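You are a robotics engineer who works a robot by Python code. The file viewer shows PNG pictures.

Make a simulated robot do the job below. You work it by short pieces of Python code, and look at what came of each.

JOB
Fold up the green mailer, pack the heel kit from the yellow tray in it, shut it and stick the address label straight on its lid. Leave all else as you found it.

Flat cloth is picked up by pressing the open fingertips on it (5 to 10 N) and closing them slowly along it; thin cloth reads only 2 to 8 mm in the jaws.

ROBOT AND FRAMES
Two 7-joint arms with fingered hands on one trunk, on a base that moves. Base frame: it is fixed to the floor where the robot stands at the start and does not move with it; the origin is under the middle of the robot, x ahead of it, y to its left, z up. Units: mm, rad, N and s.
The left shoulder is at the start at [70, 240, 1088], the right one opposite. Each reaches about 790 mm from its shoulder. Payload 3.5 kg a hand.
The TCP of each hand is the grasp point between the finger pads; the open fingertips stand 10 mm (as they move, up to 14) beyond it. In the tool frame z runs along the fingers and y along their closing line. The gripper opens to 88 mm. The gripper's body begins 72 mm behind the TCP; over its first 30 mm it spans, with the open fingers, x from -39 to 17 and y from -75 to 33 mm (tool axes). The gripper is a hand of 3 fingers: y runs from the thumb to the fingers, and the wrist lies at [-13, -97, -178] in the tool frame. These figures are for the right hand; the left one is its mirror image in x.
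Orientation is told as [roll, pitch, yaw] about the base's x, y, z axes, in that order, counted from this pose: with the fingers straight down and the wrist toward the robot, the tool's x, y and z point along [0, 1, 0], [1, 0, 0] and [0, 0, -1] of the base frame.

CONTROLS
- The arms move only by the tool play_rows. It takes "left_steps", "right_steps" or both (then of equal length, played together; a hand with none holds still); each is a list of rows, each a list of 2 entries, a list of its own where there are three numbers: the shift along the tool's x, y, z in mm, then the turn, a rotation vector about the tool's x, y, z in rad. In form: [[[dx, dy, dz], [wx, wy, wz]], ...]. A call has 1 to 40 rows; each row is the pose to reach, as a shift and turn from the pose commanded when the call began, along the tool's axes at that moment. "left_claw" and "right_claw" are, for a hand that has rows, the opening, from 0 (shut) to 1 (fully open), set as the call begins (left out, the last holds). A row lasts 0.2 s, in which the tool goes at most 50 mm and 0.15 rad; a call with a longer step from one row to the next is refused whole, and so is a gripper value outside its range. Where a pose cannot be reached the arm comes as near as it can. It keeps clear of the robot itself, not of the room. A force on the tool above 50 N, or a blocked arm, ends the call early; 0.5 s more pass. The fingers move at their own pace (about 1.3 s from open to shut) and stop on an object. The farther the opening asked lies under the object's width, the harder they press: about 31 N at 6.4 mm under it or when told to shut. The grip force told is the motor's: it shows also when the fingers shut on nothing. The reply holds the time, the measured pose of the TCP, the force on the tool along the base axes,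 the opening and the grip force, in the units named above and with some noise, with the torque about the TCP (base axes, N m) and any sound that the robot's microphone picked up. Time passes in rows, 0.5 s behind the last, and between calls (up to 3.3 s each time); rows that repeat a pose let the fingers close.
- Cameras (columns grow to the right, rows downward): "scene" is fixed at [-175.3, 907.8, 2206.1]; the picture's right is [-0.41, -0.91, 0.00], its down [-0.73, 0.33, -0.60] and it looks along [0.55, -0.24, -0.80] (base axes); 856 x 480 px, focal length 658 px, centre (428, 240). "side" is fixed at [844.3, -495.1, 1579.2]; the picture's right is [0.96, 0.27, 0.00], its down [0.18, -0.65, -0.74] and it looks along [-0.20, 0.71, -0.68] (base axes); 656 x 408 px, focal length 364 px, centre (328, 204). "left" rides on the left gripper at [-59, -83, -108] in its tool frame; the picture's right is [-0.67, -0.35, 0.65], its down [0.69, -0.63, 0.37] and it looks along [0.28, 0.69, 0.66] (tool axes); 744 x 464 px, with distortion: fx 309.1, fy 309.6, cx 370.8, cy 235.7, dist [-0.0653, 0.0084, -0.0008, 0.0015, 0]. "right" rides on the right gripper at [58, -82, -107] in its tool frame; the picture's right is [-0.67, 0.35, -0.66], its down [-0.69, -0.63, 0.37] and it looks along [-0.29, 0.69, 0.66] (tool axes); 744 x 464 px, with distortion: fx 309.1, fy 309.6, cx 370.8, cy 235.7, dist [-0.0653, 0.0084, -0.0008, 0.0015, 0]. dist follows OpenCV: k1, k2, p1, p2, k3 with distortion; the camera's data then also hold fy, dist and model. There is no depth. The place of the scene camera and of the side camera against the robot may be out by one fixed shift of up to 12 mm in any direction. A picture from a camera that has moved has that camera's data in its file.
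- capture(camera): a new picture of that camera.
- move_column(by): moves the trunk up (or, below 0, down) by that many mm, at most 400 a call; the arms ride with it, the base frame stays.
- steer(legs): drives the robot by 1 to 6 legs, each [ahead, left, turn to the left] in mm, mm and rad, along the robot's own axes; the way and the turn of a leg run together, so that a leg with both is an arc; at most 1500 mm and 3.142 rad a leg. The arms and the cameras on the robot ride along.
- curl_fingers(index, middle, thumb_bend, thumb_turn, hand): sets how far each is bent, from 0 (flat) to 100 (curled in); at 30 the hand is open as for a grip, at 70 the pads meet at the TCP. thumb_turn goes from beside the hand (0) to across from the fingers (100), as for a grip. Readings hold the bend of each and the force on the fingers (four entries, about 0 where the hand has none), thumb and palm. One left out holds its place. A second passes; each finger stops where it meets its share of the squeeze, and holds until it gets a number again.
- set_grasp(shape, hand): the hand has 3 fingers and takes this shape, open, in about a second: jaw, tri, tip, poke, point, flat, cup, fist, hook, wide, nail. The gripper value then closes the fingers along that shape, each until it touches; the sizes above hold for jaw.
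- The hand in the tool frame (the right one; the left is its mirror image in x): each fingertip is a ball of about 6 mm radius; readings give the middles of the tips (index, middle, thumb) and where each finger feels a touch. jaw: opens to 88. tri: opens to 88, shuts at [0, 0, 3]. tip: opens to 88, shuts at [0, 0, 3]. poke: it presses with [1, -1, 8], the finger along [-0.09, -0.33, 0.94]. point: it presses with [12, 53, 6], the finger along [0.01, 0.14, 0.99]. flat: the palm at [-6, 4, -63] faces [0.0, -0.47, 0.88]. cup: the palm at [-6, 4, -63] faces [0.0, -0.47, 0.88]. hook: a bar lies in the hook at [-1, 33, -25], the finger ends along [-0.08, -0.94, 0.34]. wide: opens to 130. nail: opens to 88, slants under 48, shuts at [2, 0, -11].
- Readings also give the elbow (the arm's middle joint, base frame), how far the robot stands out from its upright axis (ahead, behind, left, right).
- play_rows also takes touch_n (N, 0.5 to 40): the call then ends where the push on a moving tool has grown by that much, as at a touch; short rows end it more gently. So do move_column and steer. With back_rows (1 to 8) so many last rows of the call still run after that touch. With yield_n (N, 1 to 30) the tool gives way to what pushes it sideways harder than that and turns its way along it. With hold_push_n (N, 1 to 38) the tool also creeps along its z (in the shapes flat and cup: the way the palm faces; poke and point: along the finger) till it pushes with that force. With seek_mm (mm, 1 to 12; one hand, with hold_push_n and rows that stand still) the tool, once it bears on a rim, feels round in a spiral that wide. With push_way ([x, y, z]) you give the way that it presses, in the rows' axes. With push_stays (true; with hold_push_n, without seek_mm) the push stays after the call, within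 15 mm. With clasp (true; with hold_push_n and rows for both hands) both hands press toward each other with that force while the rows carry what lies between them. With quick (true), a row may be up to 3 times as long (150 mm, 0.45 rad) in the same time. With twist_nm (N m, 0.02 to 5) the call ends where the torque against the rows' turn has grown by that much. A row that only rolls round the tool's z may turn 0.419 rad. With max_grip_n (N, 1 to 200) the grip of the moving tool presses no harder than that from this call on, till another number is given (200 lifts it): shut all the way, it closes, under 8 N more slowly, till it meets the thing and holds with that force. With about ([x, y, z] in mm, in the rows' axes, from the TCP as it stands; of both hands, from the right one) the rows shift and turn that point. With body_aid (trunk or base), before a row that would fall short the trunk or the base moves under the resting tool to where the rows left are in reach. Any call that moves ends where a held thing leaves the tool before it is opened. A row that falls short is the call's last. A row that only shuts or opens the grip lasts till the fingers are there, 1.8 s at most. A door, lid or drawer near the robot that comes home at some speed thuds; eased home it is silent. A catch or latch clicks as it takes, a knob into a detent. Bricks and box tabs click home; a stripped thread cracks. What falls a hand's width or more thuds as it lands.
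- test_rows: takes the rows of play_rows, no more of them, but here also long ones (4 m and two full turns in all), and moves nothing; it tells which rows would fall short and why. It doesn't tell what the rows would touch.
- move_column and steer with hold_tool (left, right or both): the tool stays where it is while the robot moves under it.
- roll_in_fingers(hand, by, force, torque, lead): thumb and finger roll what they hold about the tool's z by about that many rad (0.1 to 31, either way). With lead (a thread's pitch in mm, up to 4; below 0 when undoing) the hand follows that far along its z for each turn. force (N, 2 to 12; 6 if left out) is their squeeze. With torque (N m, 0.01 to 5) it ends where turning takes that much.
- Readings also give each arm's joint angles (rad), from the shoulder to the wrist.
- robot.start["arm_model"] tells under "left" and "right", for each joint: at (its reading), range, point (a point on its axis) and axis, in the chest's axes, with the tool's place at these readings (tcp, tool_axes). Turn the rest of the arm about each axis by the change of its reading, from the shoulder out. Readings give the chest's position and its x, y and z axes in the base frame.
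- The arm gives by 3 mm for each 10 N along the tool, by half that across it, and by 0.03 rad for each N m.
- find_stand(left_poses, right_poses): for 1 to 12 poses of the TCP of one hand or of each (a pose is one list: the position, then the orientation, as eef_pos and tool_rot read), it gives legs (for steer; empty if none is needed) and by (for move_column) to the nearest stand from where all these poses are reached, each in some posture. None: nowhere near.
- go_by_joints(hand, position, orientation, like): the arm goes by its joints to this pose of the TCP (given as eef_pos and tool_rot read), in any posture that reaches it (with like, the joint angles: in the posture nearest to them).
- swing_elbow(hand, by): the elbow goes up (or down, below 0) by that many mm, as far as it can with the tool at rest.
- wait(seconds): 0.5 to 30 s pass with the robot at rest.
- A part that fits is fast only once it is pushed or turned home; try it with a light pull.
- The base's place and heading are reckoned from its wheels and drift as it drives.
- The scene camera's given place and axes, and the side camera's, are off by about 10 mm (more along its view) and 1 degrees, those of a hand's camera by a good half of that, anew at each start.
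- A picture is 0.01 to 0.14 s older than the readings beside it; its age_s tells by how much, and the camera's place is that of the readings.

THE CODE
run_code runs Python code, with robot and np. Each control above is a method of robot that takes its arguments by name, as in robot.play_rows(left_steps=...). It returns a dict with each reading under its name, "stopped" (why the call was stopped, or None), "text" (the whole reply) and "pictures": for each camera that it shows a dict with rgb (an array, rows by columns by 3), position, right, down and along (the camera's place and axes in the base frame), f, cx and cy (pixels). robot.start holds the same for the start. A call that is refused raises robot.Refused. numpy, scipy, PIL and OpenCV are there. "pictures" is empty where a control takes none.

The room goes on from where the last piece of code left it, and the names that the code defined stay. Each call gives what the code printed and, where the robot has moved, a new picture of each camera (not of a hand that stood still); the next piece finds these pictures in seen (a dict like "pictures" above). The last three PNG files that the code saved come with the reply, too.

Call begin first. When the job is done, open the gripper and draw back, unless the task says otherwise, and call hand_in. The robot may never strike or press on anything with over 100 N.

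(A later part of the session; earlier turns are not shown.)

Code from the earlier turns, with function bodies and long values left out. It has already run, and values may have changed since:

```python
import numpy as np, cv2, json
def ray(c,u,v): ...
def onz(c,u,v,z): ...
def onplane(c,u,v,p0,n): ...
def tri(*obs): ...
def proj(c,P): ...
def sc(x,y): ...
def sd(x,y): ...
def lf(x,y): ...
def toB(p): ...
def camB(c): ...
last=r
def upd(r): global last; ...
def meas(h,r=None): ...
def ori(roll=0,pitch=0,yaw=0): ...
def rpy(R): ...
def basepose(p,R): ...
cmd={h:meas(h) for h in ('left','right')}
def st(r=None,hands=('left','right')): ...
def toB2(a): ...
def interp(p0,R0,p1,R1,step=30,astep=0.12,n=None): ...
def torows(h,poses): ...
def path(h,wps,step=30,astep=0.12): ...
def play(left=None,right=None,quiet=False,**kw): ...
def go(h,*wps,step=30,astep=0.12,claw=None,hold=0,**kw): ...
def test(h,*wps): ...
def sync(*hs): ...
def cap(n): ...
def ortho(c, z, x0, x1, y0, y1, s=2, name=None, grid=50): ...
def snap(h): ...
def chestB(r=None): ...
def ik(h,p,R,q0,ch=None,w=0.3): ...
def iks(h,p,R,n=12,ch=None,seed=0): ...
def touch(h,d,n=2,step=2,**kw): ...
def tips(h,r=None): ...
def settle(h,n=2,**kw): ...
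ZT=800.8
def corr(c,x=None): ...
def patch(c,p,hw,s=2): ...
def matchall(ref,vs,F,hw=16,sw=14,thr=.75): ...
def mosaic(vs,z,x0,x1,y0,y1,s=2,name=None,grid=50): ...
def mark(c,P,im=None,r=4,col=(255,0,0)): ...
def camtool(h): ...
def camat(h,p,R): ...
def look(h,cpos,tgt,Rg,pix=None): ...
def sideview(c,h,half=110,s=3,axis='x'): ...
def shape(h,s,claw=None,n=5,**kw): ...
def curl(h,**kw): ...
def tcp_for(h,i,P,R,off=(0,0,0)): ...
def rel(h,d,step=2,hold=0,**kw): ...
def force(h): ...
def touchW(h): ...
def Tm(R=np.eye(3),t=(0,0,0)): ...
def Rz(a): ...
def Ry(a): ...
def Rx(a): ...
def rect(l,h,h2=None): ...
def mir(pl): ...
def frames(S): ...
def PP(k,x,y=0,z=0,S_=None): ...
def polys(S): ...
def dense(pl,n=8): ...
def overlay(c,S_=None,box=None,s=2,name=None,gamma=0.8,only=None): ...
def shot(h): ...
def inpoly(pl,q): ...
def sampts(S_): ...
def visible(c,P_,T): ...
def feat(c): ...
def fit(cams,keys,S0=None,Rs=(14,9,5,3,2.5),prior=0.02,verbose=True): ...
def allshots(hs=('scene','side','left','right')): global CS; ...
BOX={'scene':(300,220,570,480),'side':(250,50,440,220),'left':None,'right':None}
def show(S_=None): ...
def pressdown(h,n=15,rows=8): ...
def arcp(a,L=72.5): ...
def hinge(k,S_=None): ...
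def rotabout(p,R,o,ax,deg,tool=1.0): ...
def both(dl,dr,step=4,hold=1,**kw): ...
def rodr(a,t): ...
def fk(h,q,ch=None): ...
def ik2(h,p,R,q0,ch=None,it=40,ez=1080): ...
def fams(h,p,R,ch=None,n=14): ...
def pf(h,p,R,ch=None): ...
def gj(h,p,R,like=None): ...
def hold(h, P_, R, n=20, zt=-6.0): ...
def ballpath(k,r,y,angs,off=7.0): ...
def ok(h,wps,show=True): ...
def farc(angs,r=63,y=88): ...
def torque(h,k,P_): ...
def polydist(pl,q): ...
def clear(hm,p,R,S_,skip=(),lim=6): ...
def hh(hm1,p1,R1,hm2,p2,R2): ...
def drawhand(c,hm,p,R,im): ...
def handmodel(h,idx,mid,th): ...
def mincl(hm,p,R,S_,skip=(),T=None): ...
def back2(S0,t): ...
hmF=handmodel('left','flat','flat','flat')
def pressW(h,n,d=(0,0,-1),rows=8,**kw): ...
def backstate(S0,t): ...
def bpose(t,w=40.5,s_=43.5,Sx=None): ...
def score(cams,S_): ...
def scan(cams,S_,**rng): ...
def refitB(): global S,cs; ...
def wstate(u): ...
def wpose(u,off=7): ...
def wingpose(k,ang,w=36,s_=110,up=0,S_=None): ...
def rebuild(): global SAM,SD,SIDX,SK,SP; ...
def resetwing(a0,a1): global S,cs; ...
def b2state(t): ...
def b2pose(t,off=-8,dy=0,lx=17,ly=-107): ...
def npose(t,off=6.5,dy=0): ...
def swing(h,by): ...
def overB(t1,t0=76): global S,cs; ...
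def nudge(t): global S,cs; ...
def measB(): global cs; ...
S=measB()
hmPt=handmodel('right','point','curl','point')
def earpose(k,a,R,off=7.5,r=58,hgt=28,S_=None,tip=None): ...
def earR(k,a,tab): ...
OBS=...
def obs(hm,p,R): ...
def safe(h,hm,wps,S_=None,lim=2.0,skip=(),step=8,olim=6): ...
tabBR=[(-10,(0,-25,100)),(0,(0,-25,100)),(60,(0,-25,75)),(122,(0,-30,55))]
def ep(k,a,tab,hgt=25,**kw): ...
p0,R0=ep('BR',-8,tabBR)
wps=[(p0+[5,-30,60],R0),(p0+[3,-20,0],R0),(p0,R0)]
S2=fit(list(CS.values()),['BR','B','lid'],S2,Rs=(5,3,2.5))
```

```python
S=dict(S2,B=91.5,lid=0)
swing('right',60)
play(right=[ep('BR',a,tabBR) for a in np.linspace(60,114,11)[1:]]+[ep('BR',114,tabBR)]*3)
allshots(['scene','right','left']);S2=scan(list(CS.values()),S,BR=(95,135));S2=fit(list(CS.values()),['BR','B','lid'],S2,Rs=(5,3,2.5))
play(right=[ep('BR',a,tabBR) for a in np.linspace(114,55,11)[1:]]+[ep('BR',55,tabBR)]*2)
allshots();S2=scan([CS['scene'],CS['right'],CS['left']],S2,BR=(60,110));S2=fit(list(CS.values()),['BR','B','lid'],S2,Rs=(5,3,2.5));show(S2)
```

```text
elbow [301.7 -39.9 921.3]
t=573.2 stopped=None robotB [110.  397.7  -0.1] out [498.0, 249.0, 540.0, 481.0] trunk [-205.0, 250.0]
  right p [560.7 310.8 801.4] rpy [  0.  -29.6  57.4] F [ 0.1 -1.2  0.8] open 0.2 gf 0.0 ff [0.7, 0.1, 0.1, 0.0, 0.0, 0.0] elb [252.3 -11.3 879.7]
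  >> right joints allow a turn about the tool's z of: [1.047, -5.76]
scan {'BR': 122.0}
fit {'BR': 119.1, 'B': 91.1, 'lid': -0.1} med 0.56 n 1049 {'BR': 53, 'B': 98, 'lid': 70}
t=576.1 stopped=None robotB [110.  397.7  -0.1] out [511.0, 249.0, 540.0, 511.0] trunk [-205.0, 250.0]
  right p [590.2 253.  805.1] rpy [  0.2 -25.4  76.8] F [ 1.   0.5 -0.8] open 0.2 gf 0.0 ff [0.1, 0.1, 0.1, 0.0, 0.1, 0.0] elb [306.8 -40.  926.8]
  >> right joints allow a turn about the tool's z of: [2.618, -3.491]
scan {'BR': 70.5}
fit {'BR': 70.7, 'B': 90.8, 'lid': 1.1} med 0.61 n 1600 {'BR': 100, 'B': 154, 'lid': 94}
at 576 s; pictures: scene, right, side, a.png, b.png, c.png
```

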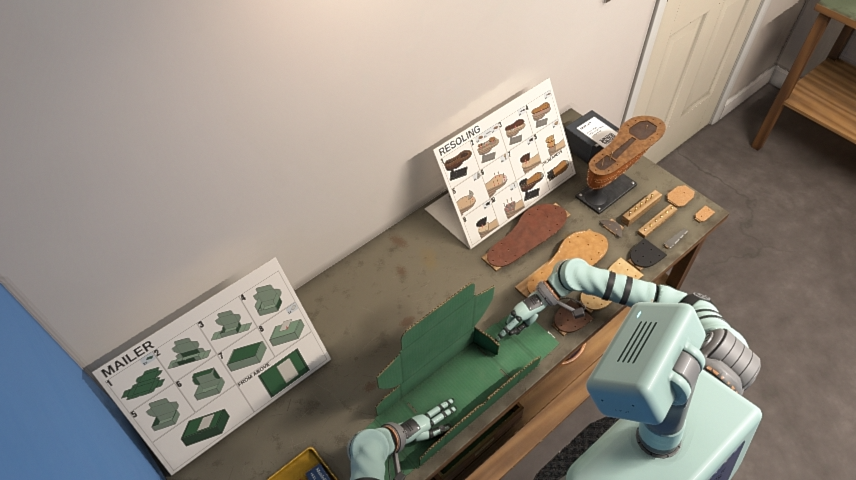

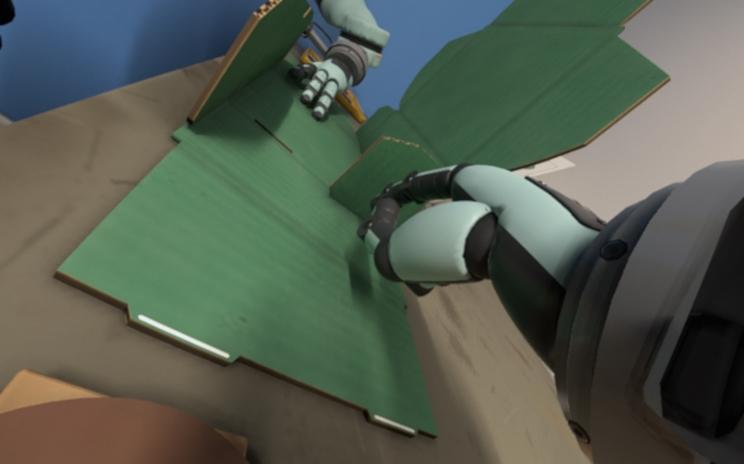

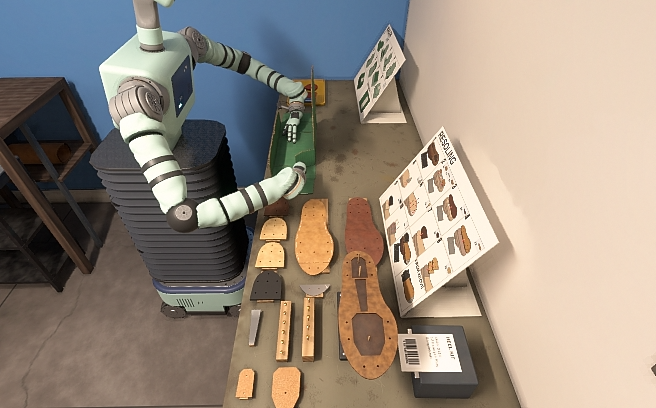

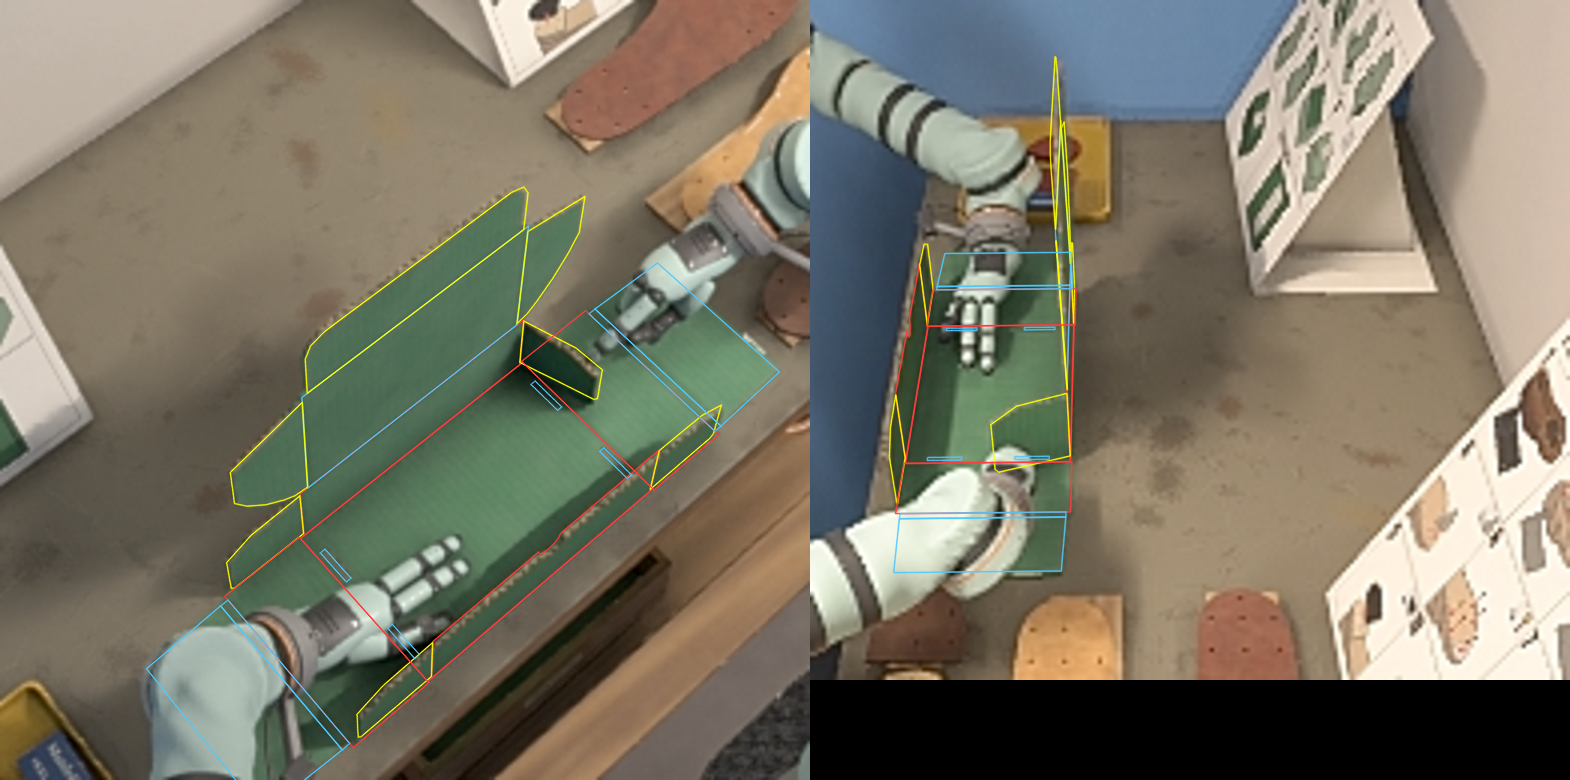

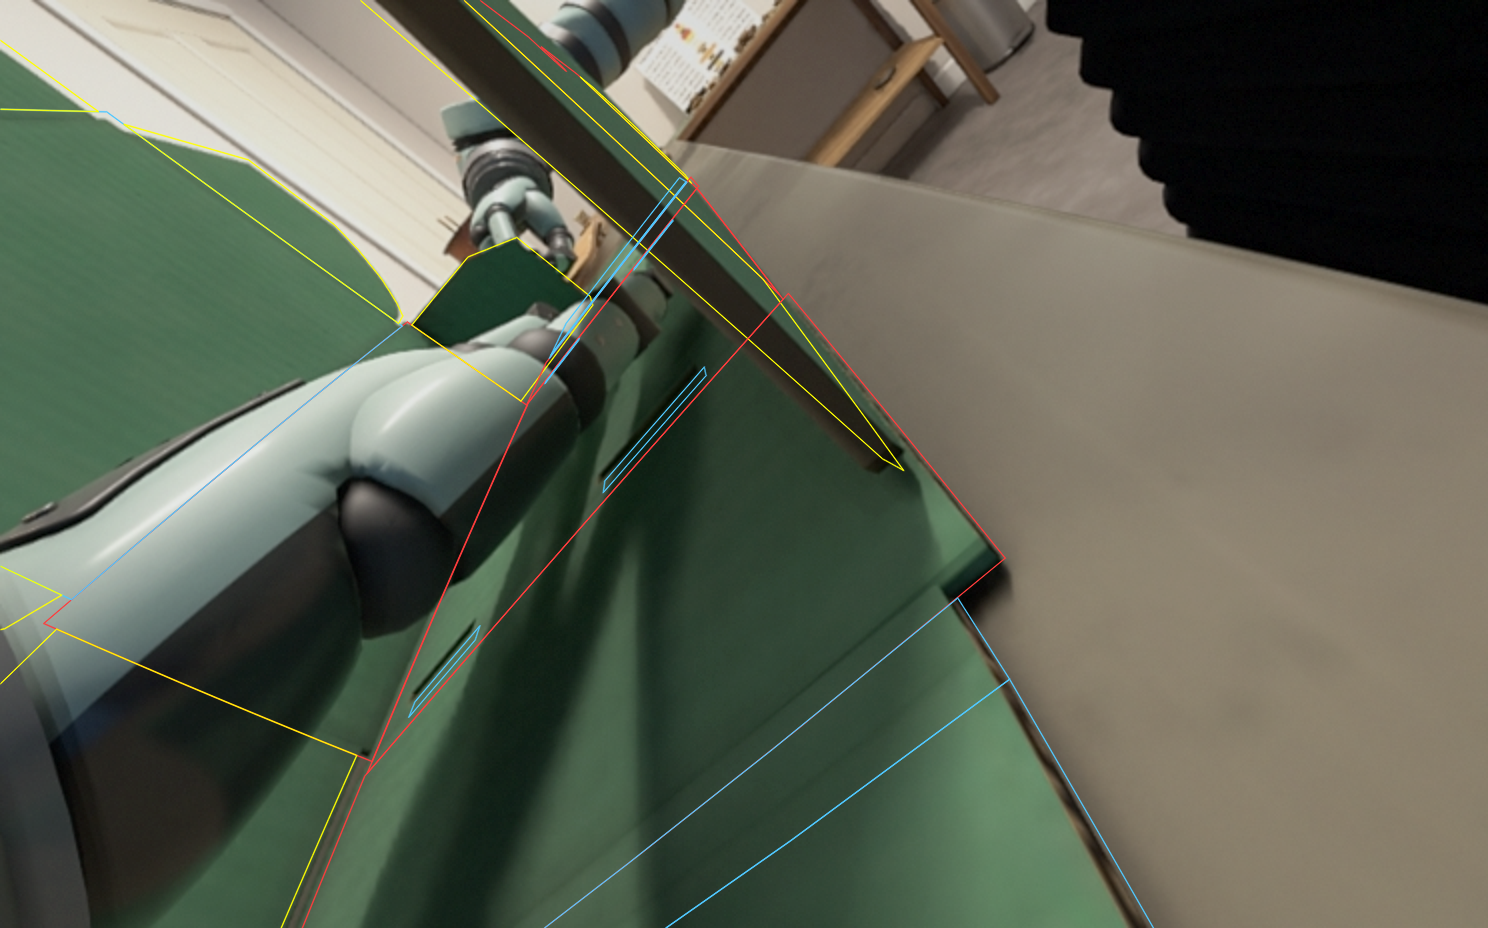

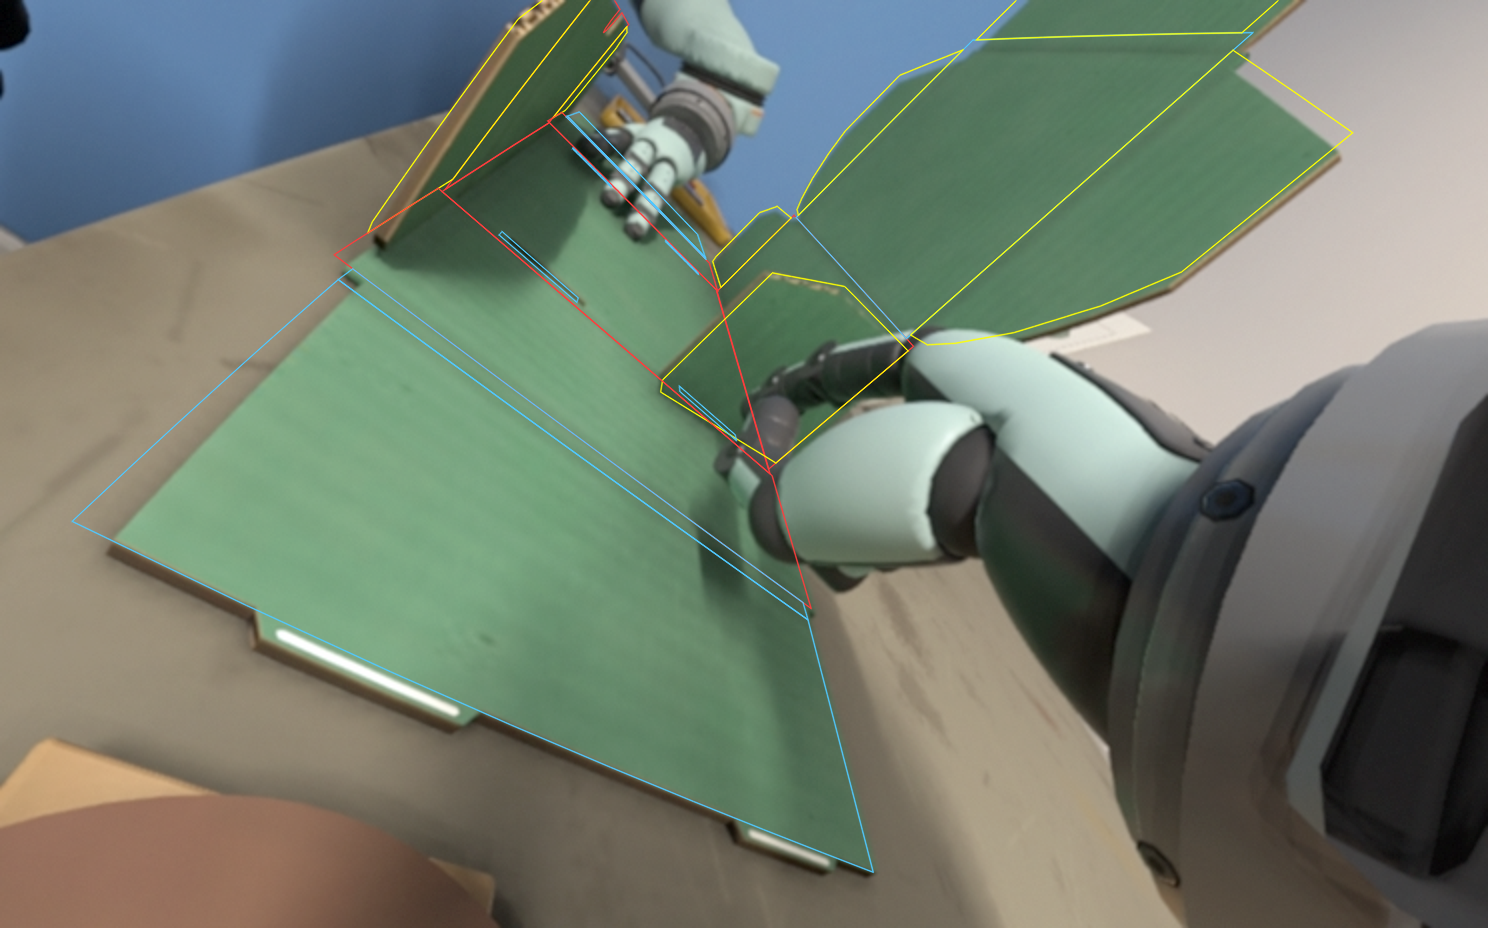

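```python
S=dict(S2,B=91,lid=0.5)
tabBR=[(-10,(0,-25,100)),(0,(0,-25,100)),(60,(0,-25,75)),(122,(0,-30,55)),(135,(0,-30,48))]
for a in (114,122,129,133):
    p,R=ep('BR',a,tabBR);print(a,np.round(p),clear(hmPt,p,R,dict(S,BR=a),lim=12),obs(hmPt,p,R),hh(hmPt,p,R,hmF,*meas('left')))
assert ok('right',[ep('BR',a,tabBR) for a in np.linspace(55,129,11)[1:]])
play(right=[ep('BR',a,tabBR) for a in np.linspace(55,129,14)[1:]]+[ep('BR',129,tabBR)]*3)
allshots(['scene','right','left']);S2=scan(list(CS.values()),S,BR=(115,145));S2=fit(list(CS.values()),['BR','B','lid'],S2,Rs=(5,3,2.5))
play(right=[ep('BR',a,tabBR) for a in np.linspace(129,65,11)[1:]]+[ep('BR',65,tabBR)]*2)
allshots();S2=scan([CS['scene'],CS['right'],CS['left']],S2,BR=(60,110));S2=fit(list(CS.values()),['BR','B','lid'],S2,Rs=(5,3,2.5));overlay(CS['scene'],S2,BOX['scene'],3,'a.png')
```

```text
114 [563. 311. 801.] {'idx/BR': 1.1, 'idxtip/BR': -0.4} (34.3, 'soles', 'wrist') (123.4, 'idxtip', 'midtip')
122 [564. 320. 801.] {'idx/BR': 1.0, 'idxtip/BR': -0.5} (34.0, 'soles', 'wrist') (116.7, 'idxtip', 'midtip')
129 [564. 327. 801.] {'idx/BR': 0.9, 'idxtip/BR': -0.5} (36.6, 'soles', 'wrist') (111.5, 'idxtip', 'midtip')
133 [565. 331. 801.] {'flange/FR': 9.9, 'palm/FR': 11.9, 'idx/BR': 0.9, 'idxtip/BR': -0.5} (39.2, 'soles', 'wrist') (109.0, 'idxtip', 'midtip')
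t=579.8 stopped=None robotB [110.  397.7  -0.1] out [497.0, 249.0, 540.0, 452.0] trunk [-205.0, 250.0]
  right p [562.3 327.3 800.6] rpy [  0.2 -30.2  51.1] F [-0.7 -0.9 -0.5] open 80.3 gf 0.1 ff [0.8, 0.0, 0.0, 0.0, 0.0, 0.1] elb [238.9  12.6 859.7]
  >> right joints allow a turn about the tool's z of: [0.873, -5.76]
scan {'BR': 131.5}
fit {'BR': 130.3, 'B': 88.4, 'lid': 2.3} med 0.55 n 974 {'BR': 47, 'B': 79, 'lid': 56}
t=582.4 stopped=None robotB [110.  397.7  -0.1] out [498.0, 249.0, 540.0, 522.0] trunk [-205.0, 250.0]
  right p [580.7 259.2 805.1] rpy [  0.1 -25.9  73.3] F [ 0.3 -0.3 -0.4] open 0.1 gf 0.0 ff [0.0, 0.0, 0.0, 0.0, 0.0, 0.0] elb [300.1 -50.8 933.9]
  >> right joints allow a turn about the tool's z of: [2.269, -3.665]
scan {'BR': 84.0}
fit {'BR': 85.3, 'B': 89.7, 'lid': -0.0} med 0.6 n 1740 {'BR': 102, 'B': 190, 'lid': 114}
at 582 s; pictures: scene, right, side, a.png
```

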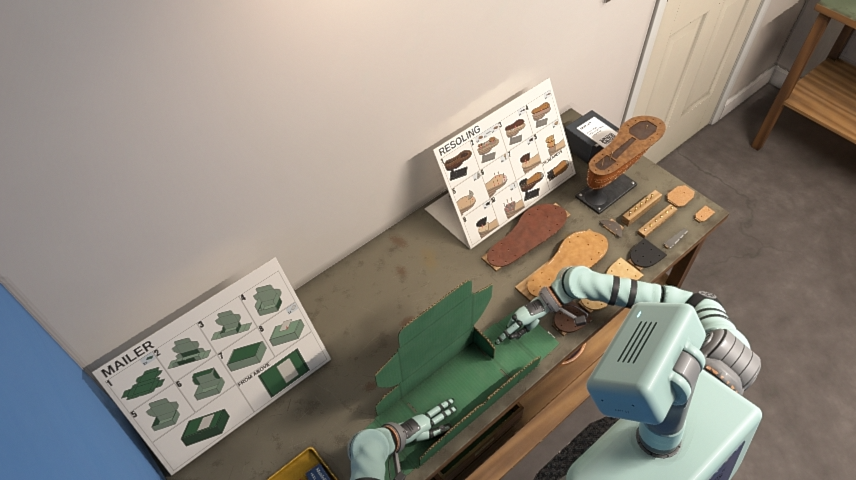

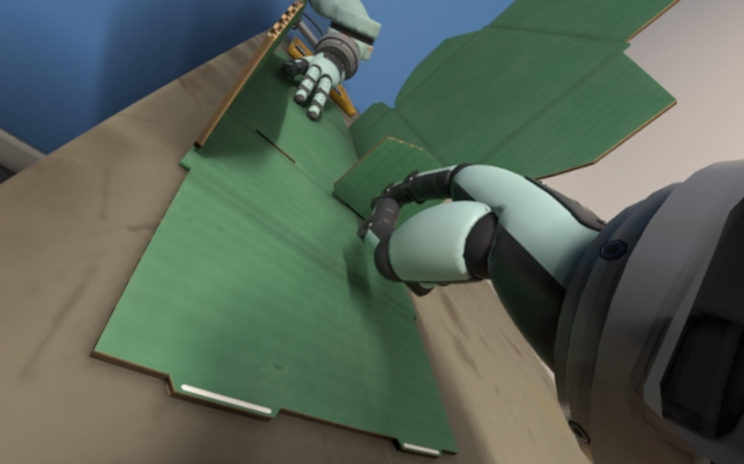

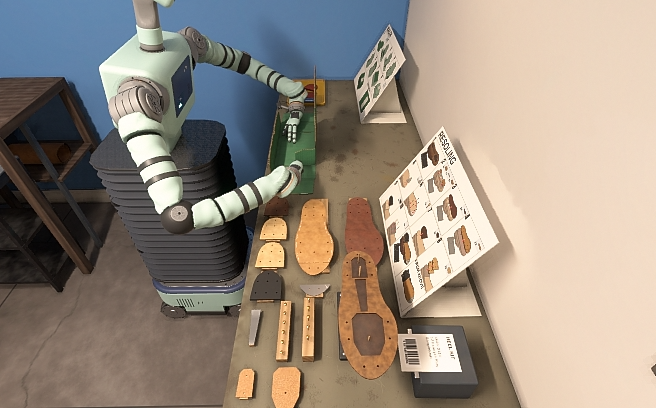

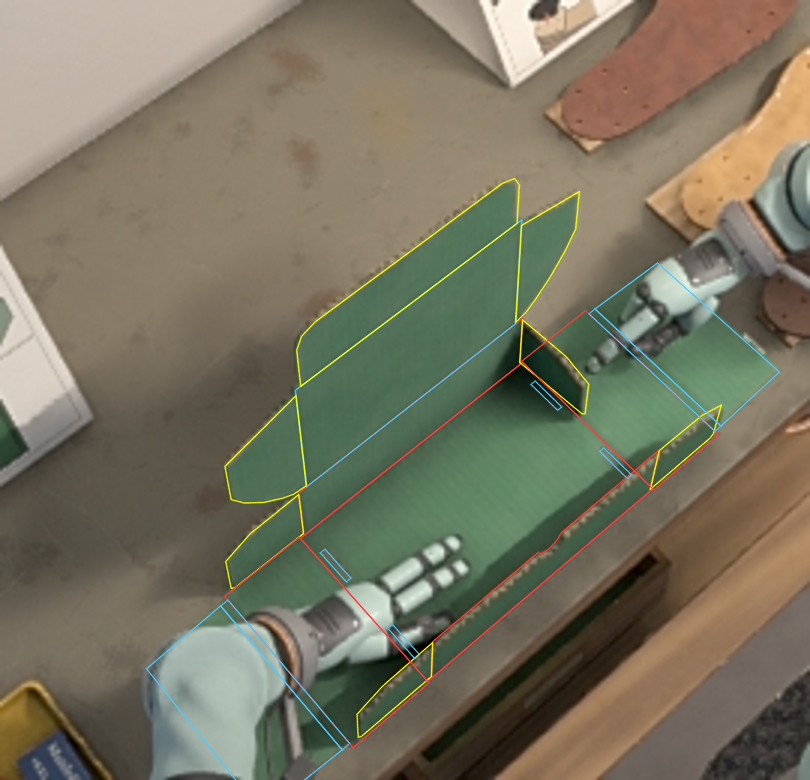

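```python
S=dict(S2)
for tabFR in ([(-10,(0,-25,55)),(0,(0,-25,55)),(60,(0,-25,55)),(135,(0,-30,80))],[(-10,(0,-25,70)),(0,(0,-25,70)),(60,(0,-25,65)),(135,(0,-30,85))]):
  for a in (-8,0,20,40,60,90,110,131):
    p,R=ep('FR',a,tabFR);print(a,np.round(p),clear(hmPt,p,R,dict(S,FR=max(a,0)),lim=12),obs(hmPt,p,R))
  p0,R0=ep('FR',-8,tabFR)
  wps=[(cmd['right'][0]+[0,-40,30],None),(p0+[30,-50,30],R0),(p0+[0,-30,10],R0),(p0,R0)]
  print(ok('right',wps+[ep('FR',a,tabFR) for a in range(0,132,10)]))
```

```text
-8 [452. 237. 805.] {'idx/FR': 6.1, 'idxtip/FR': 6.4} (49.5, 'soles', 'midtip')
0 [460. 235. 805.] {'idx/FR': -1.9, 'idxtip/FR': -1.6} (43.4, 'soles', 'thm')
20 [480. 236. 806.] {'idx/FR': -1.2, 'idxtip/FR': -0.9} (33.8, 'soles', 'thm')
40 [499. 244. 806.] {'idx/FR': -0.6, 'idxtip/FR': -0.5} (36.7, 'soles', 'thm')
60 [514. 258. 806.] {'idx/FR': 0.1, 'idxtip/FR': -0.4} (33.8, 'soles', 'flange')
90 [534. 284. 805.] {'idx/FR': 1.1, 'idxtip/FR': -0.4} (28.8, 'soles', 'flange')
110 [539. 304. 804.] {'idx/FR': 1.5, 'idxtip/FR': -0.3} (31.7, 'soles', 'flange')
131 [536. 324. 803.] {'idx/FR': 1.8, 'idxtip/FR': -0.2, 'mid/BR': 6.8} (33.4, 'soles', 'cam')
Traceback (most recent call last):
  File "code77", line 7, in <module>
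    print(ok('right',wps+[ep('FR',a,tabFR) for a in range(0,132,10)]))
          ~~^^^^^^^^^^^^^^^^^^^^^^^^^^^^^^^^^^^^^^^^^^^^^^^^^^^^^^^^^
  File "code34", line 3, in ok
    r=robot.test_rows(**{h+'_steps':torows(h,wps)});t=r['text']
                                    ~~~~~~^^^^^^^
  File "code5", line 42, in torows
    return [[list(map(float,R0.T@(np.array(p,float)-p0))),list(map(float,Rot.from_matrix(R0.T@R).as_rotvec()))] for p,R in poses]
                                                                                         ~~~~^~
ValueError: matmul: Input operand 1 does not have enough dimensions (has 0, gufunc core with signature (n?,k),(k,m?)->(n?,m?) requires 1)
at 582 s; pictures: none, as the robot has not moved
```

```python
def ok(h,wps,show=True):
    R=cmd[h][1];w2=[]
    for w in wps:
        p,R1=w if isinstance(w,tuple) else (w,None)
        R=R if R1 is None else R1;w2.append((p,R))
    if len(w2)>40: w2=[w2[int(i)] for i in np.linspace(0,len(w2)-1,40)]
    r=robot.test_rows(**{h+'_steps':torows(h,w2)});t=r['text']
    good='fall short' not in t
    if show and not good: print(t.split('\n')[0])
    return good
for tabFR in ([(-10,(0,-25,55)),(0,(0,-25,55)),(60,(0,-25,55)),(135,(0,-30,80))],[(-10,(0,-25,70)),(0,(0,-25,70)),(60,(0,-25,65)),(135,(0,-30,85))]):
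  for a in (-8,0,20,60,131):
    p,R=ep('FR',a,tabFR);print(a,np.round(p),clear(hmPt,p,R,dict(S,FR=max(a,0)),lim=12),obs(hmPt,p,R))
  p0,R0=ep('FR',-8,tabFR)
  wps=[(cmd['right'][0]+[0,-40,30],None),(p0+[30,-50,30],R0),(p0+[0,-30,10],R0),(p0,R0)]
  print(ok('right',wps+[ep('FR',a,tabFR) for a in range(0,132,10)]))
```

```text
-8 [452. 237. 805.] {'idx/FR': 6.1, 'idxtip/FR': 6.4} (49.5, 'soles', 'midtip')
0 [460. 235. 805.] {'idx/FR': -1.9, 'idxtip/FR': -1.6} (43.4, 'soles', 'thm')
20 [480. 236. 806.] {'idx/FR': -1.2, 'idxtip/FR': -0.9} (33.8, 'soles', 'thm')
60 [514. 258. 806.] {'idx/FR': 0.1, 'idxtip/FR': -0.4} (33.8, 'soles', 'flange')
131 [536. 324. 803.] {'idx/FR': 1.8, 'idxtip/FR': -0.2, 'mid/BR': 6.8} (33.4, 'soles', 'cam')
True
-8 [464. 234. 805.] {'idx/FR': 5.8, 'idxtip/FR': 6.1} (30.2, 'soles', 'thm')
0 [472. 232. 805.] {'idx/FR': -2.2, 'idxtip/FR': -1.9} (25.4, 'soles', 'thm')
20 [491. 233. 806.] {'idx/FR': -1.7, 'idxtip/FR': -1.4} (23.7, 'soles', 'thm')
60 [522. 255. 806.] {'idx/FR': -0.2, 'idxtip/FR': -0.5} (33.1, 'soles', 'flange')
131 [541. 325. 803.] {'idx/FR': 1.8, 'idxtip/FR': -0.2, 'mid/BR': 3.2} (23.5, 'soles', 'cam')
True
at 582 s; pictures: scene, side
```

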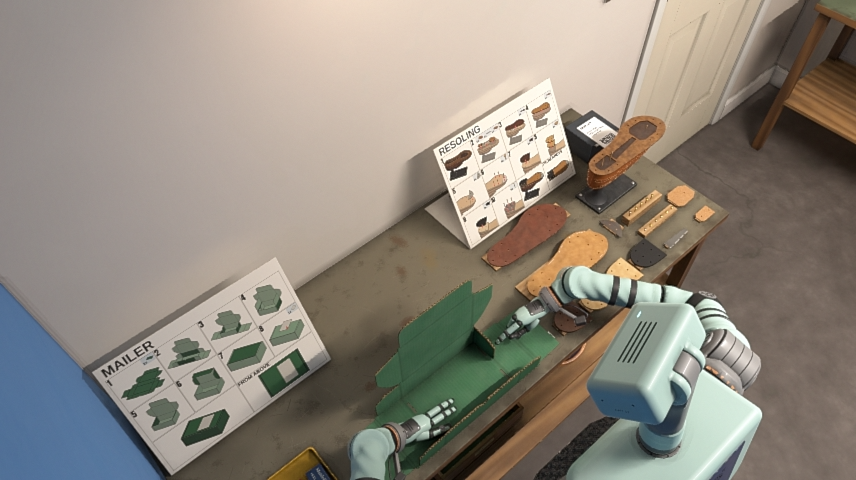

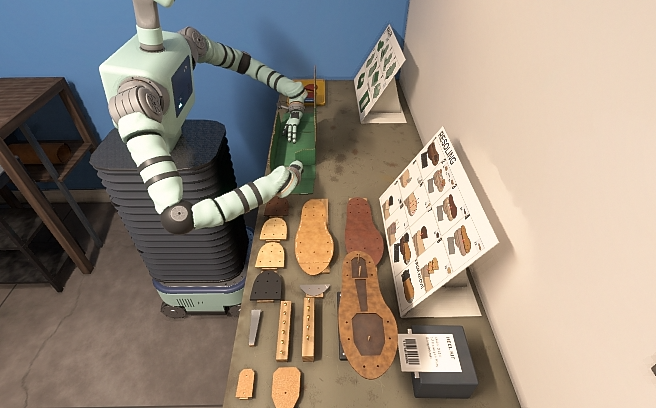

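```python
tabFR=[(-10,(0,-25,60)),(0,(0,-25,60)),(60,(0,-25,58)),(135,(0,-30,72))]
p0,R0=ep('FR',-9,tabFR)
wps=[(cmd['right'][0]+[0,-45,30],None),(p0+[0,-35,30],R0),(p0+[0,-20,3],R0),(p0,R0)]
safe('right',hmPt,wps)
go('right',*wps,step=20,hold=2)
def foldear(h,k,tab,a0,a1,back,wall,cams):
    global S
    p,R=ep(k,a1,tab);print(clear(hmPt if h=='right' else hmPtL,p,R,dict(S,**{k:a1}),lim=10))
    play(**{h:[ep(k,a,tab) for a in np.linspace(a0,a1,int((a1-a0)/5.5)+2)[1:]]+[ep(k,a1,tab)]*3})
    allshots(cams);S2=scan(list(CS.values()),S,**{k:(a1-15,a1+15)});S2=fit(list(CS.values()),[k,wall],S2,Rs=(5,3,2.5))
    play(**{h:[ep(k,a,tab) for a in np.linspace(a1,back,11)[1:]]+[ep(k,back,tab)]*2})
    allshots();S2=scan([CS[c] for c in cams],S2,**{k:(back-5,110)});S2=fit(list(CS.values()),[k,wall],S2,Rs=(5,3,2.5));S=S2
foldear('right','FR',tabFR,-9,124,62,'F',['scene','right','left']);show(S)
```

```text
min clearance 7.0 (28.1, 'soles', 'cam')
t=586.1 stopped=None robotB [110.  397.7  -0.1] out [498.0, 249.0, 539.0, 571.0] trunk [-205.0, 250.0]
  right p [454.3 236.4 805.2] rpy [  0.3 -25.2  59.8] F [ 0.1  0.1 -0.4] open 0.1 gf 0.0 ff [0.0, 0.0, 0.0, 0.0, 0.1, 0.1] elb [ 169.5 -102.8  956.1]
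  >> right joints allow a turn about the tool's z of: [1.047, -4.189]
{'idx/FR': 1.7, 'idxtip/FR': -0.2}
t=592.2 stopped=None robotB [110.  397.7  -0.1] out [498.0, 249.0, 540.0, 513.0] trunk [-205.0, 250.0]
  right p [533.9 320.  803.2] rpy [  0.1 -29.6  69.9] F [ 0.5 -0.8  1. ] open 0.1 gf 0.1 ff [0.8, 0.0, 0.0, 0.0, 0.0, 0.0] elb [275.  -44.1 913. ]
  >> right joints allow a turn about the tool's z of: [1.571, -5.585]
scan {'FR': 130.0}
fit {'FR': 128.3, 'F': 88.4} med 0.6 n 1081 {'FR': 69, 'F': 195}
t=595.0 stopped=None robotB [110.  397.7  -0.1] out [498.0, 249.0, 539.0, 548.0] trunk [-205.0, 250.0]
  right p [516.8 258.9 806.5] rpy [  0.3 -25.4  58.3] F [ 0.7 -0.5  0.6] open 80.6 gf 0.0 ff [0.0, 0.0, 0.1, 0.0, 0.1, 0.1] elb [224.  -75.6 933.5]
  >> right joints allow a turn about the tool's z of: [1.571, -5.411]
scan {'FR': 82.5}
fit {'FR': 82.5, 'F': 88.1} med 0.59 n 1651 {'FR': 104, 'F': 248}
at 595 s; pictures: scene, right, side, a.png, b.png, c.png
```

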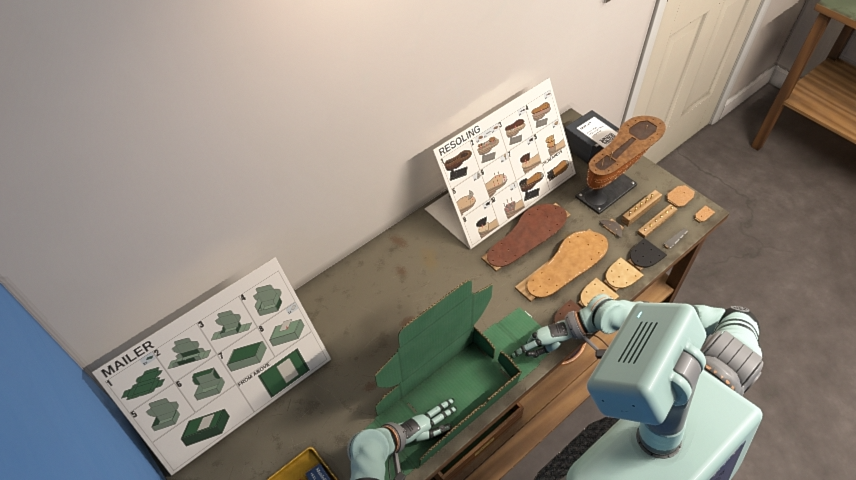

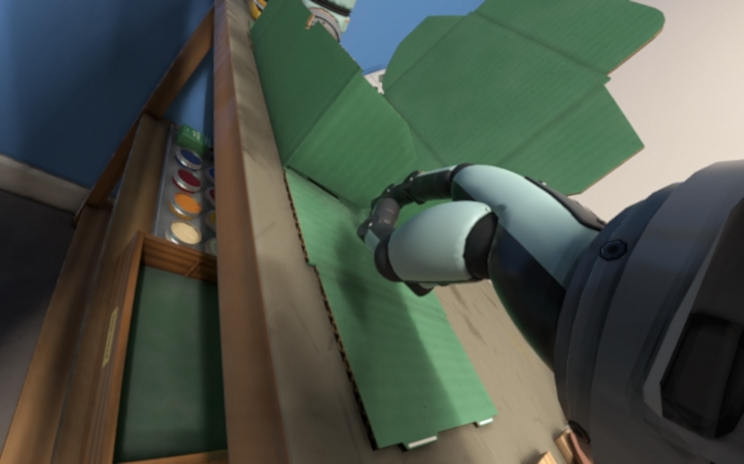

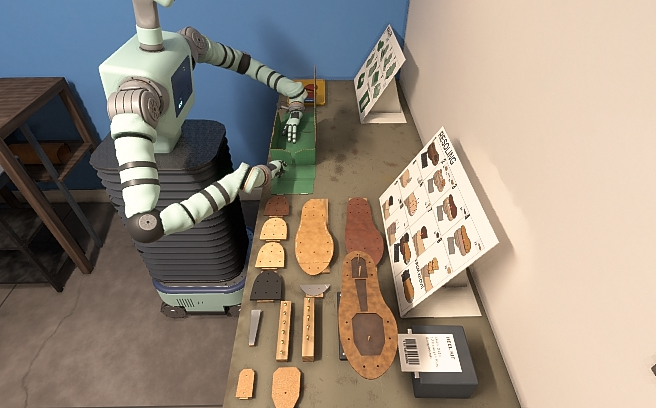

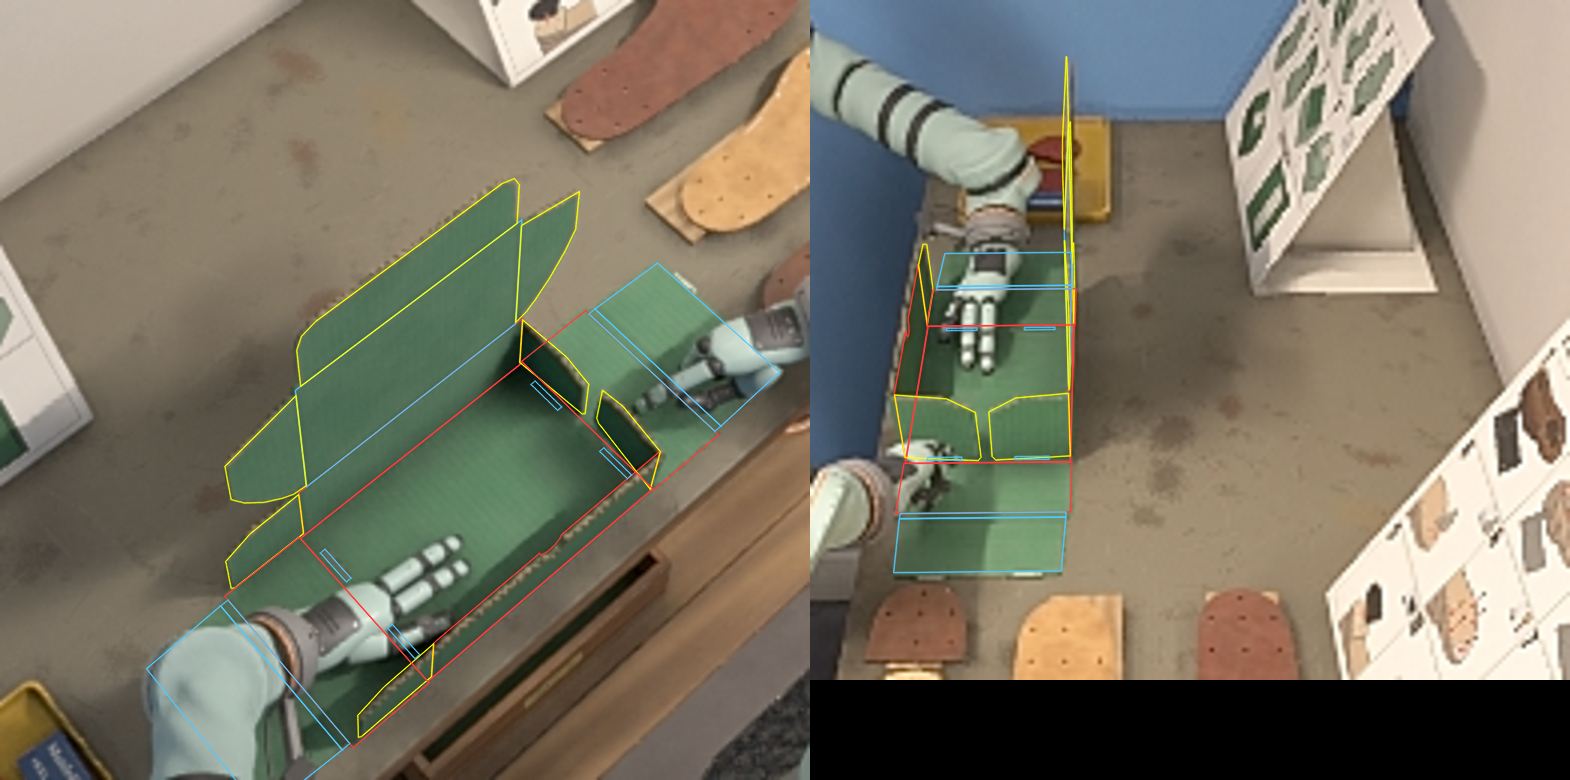

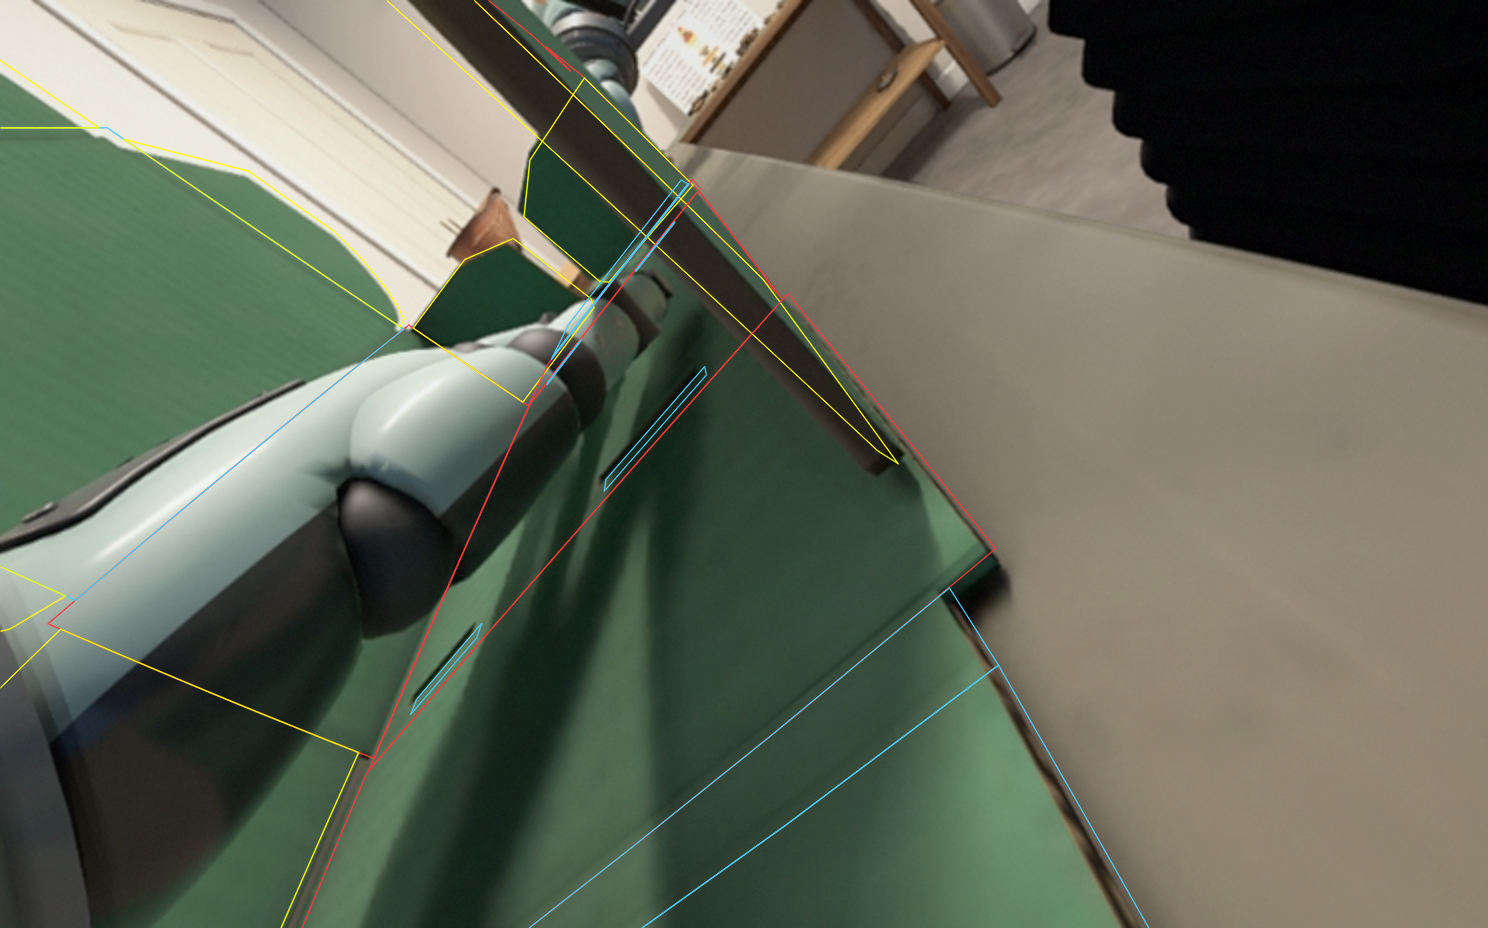

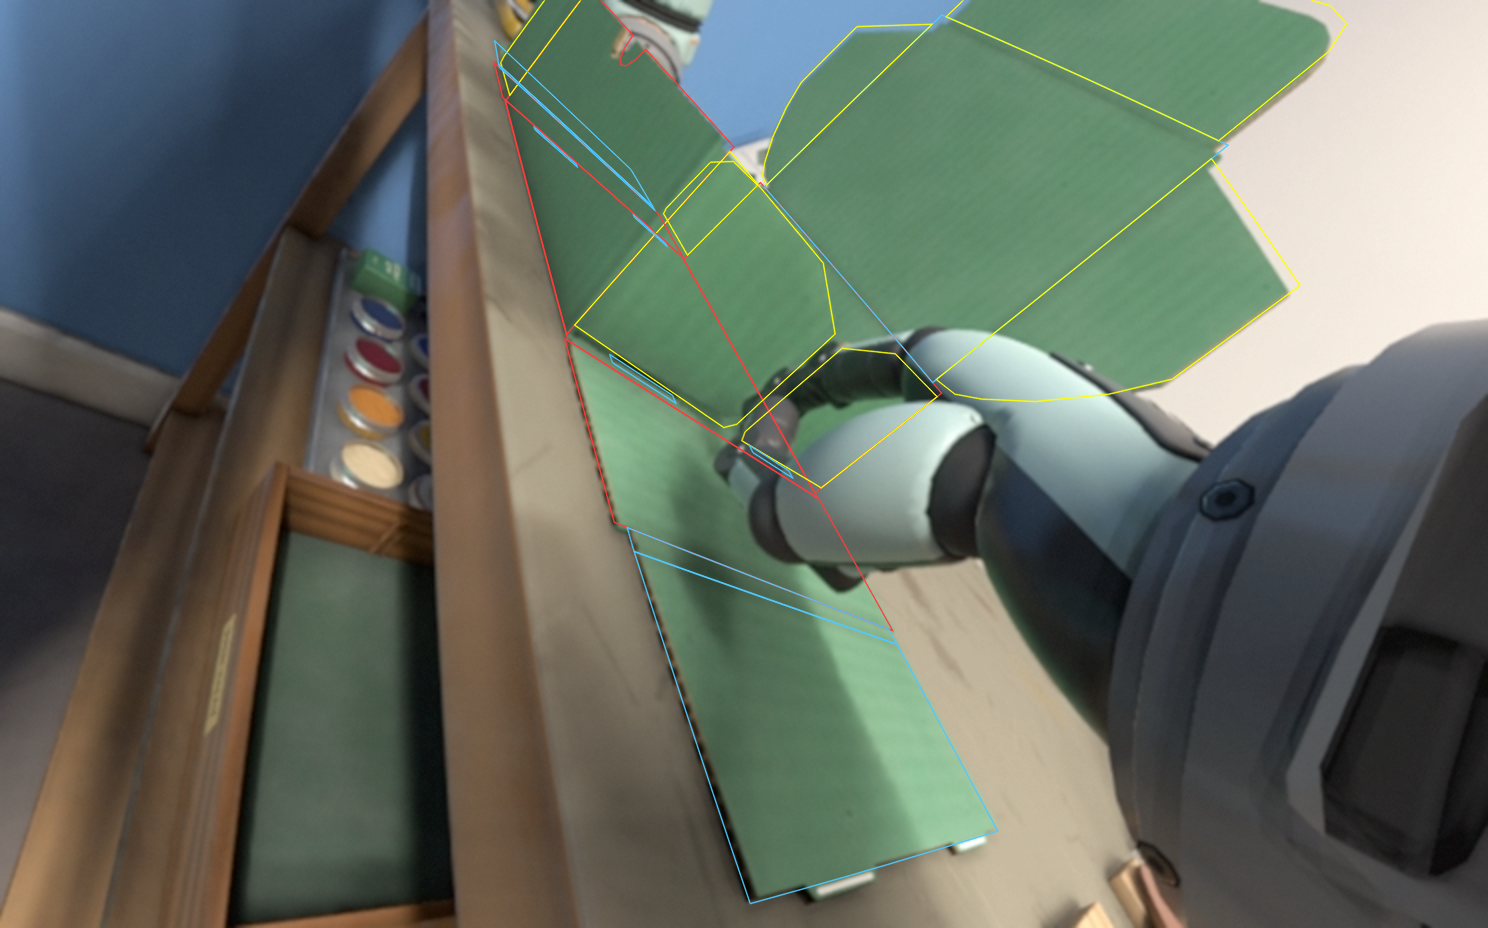

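```python
hmPtL=handmodel('left','point','curl','point')
foldear('right','FR',tabFR,62,127.5,66,'F',['scene','right','left'])
wps=[(cmd['right'][0]+[0,-25,30],None),([540,230,950],ori(0,-20,80))]
safe('right',hmPt,wps);go('right',*wps,step=25)
sync('left');p,R=cmd['left']
print([ (dz,clear(hmF,p+[0,0,dz],R,S,lim=12)) for dz in (5,30,60,90,120)])
```

```text
{'idx/FR': 1.9, 'idxtip/FR': -0.2}
t=598.4 stopped=None robotB [110.  397.7  -0.1] out [498.0, 249.0, 540.0, 513.0] trunk [-205.0, 250.0]
  right p [531.3 322.3 802.7] rpy [  0.1 -29.4  70.2] F [ 0.2 -0.5  0. ] open 80.6 gf 0.1 ff [0.7, 0.0, 0.1, 0.0, 0.1, 0.0] elb [278.  -46.6 913.3]
  >> right joints allow a turn about the tool's z of: [1.571, -5.585]
scan {'FR': 133.5}
fit {'FR': 128.5, 'F': 85.8} med 0.53 n 1116 {'FR': 82, 'F': 211}
t=601.1 stopped=None robotB [110.  397.7  -0.1] out [498.0, 249.0, 539.0, 545.0] trunk [-205.0, 250.0]
  right p [520.5 263.8 807.5] rpy [  0.2 -25.7  59. ] F [ 0.7  0.5 -0.3] open 80.6 gf 0.0 ff [0.0, 0.1, 0.1, 0.0, 0.0, 0.1] elb [234.7 -76.4 929.1]
  >> right joints allow a turn about the tool's z of: [1.571, -5.411]
scan {'FR': 85.0}
fit {'FR': 87.2, 'F': 85.2} med 0.6 n 1677 {'FR': 107, 'F': 264}
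min clearance 25.1 (38.8, 'soles', 'flange')
t=603.1 stopped=None robotB [110.  397.7  -0.1] out [498.0, 249.0, 539.0, 576.0] trunk [-205.0, 250.0]
  right p [539.2 230.5 952.4] rpy [  0.1 -20.   79.8] F [ 0.6 -0.5  0.4] open 80.6 gf 0.0 ff [0.0, 0.0, 0.0, 0.0, 0.0, 0.1] elb [ 314.8 -110.5 1042.2]
  >> right joints allow a turn about the tool's z of: [2.094, -1.222]
[(5, {'thtip/base': 10.1, 'midtip/base': 3.5, 'idxtip/base': 3.4, 'thtip/table': 11.8, 'midtip/table': 5.2, 'idxtip/table': 5.1}), (30, {}), (60, {}), (90, {}), (120, {})]
at 603 s; pictures: scene, right, side
```

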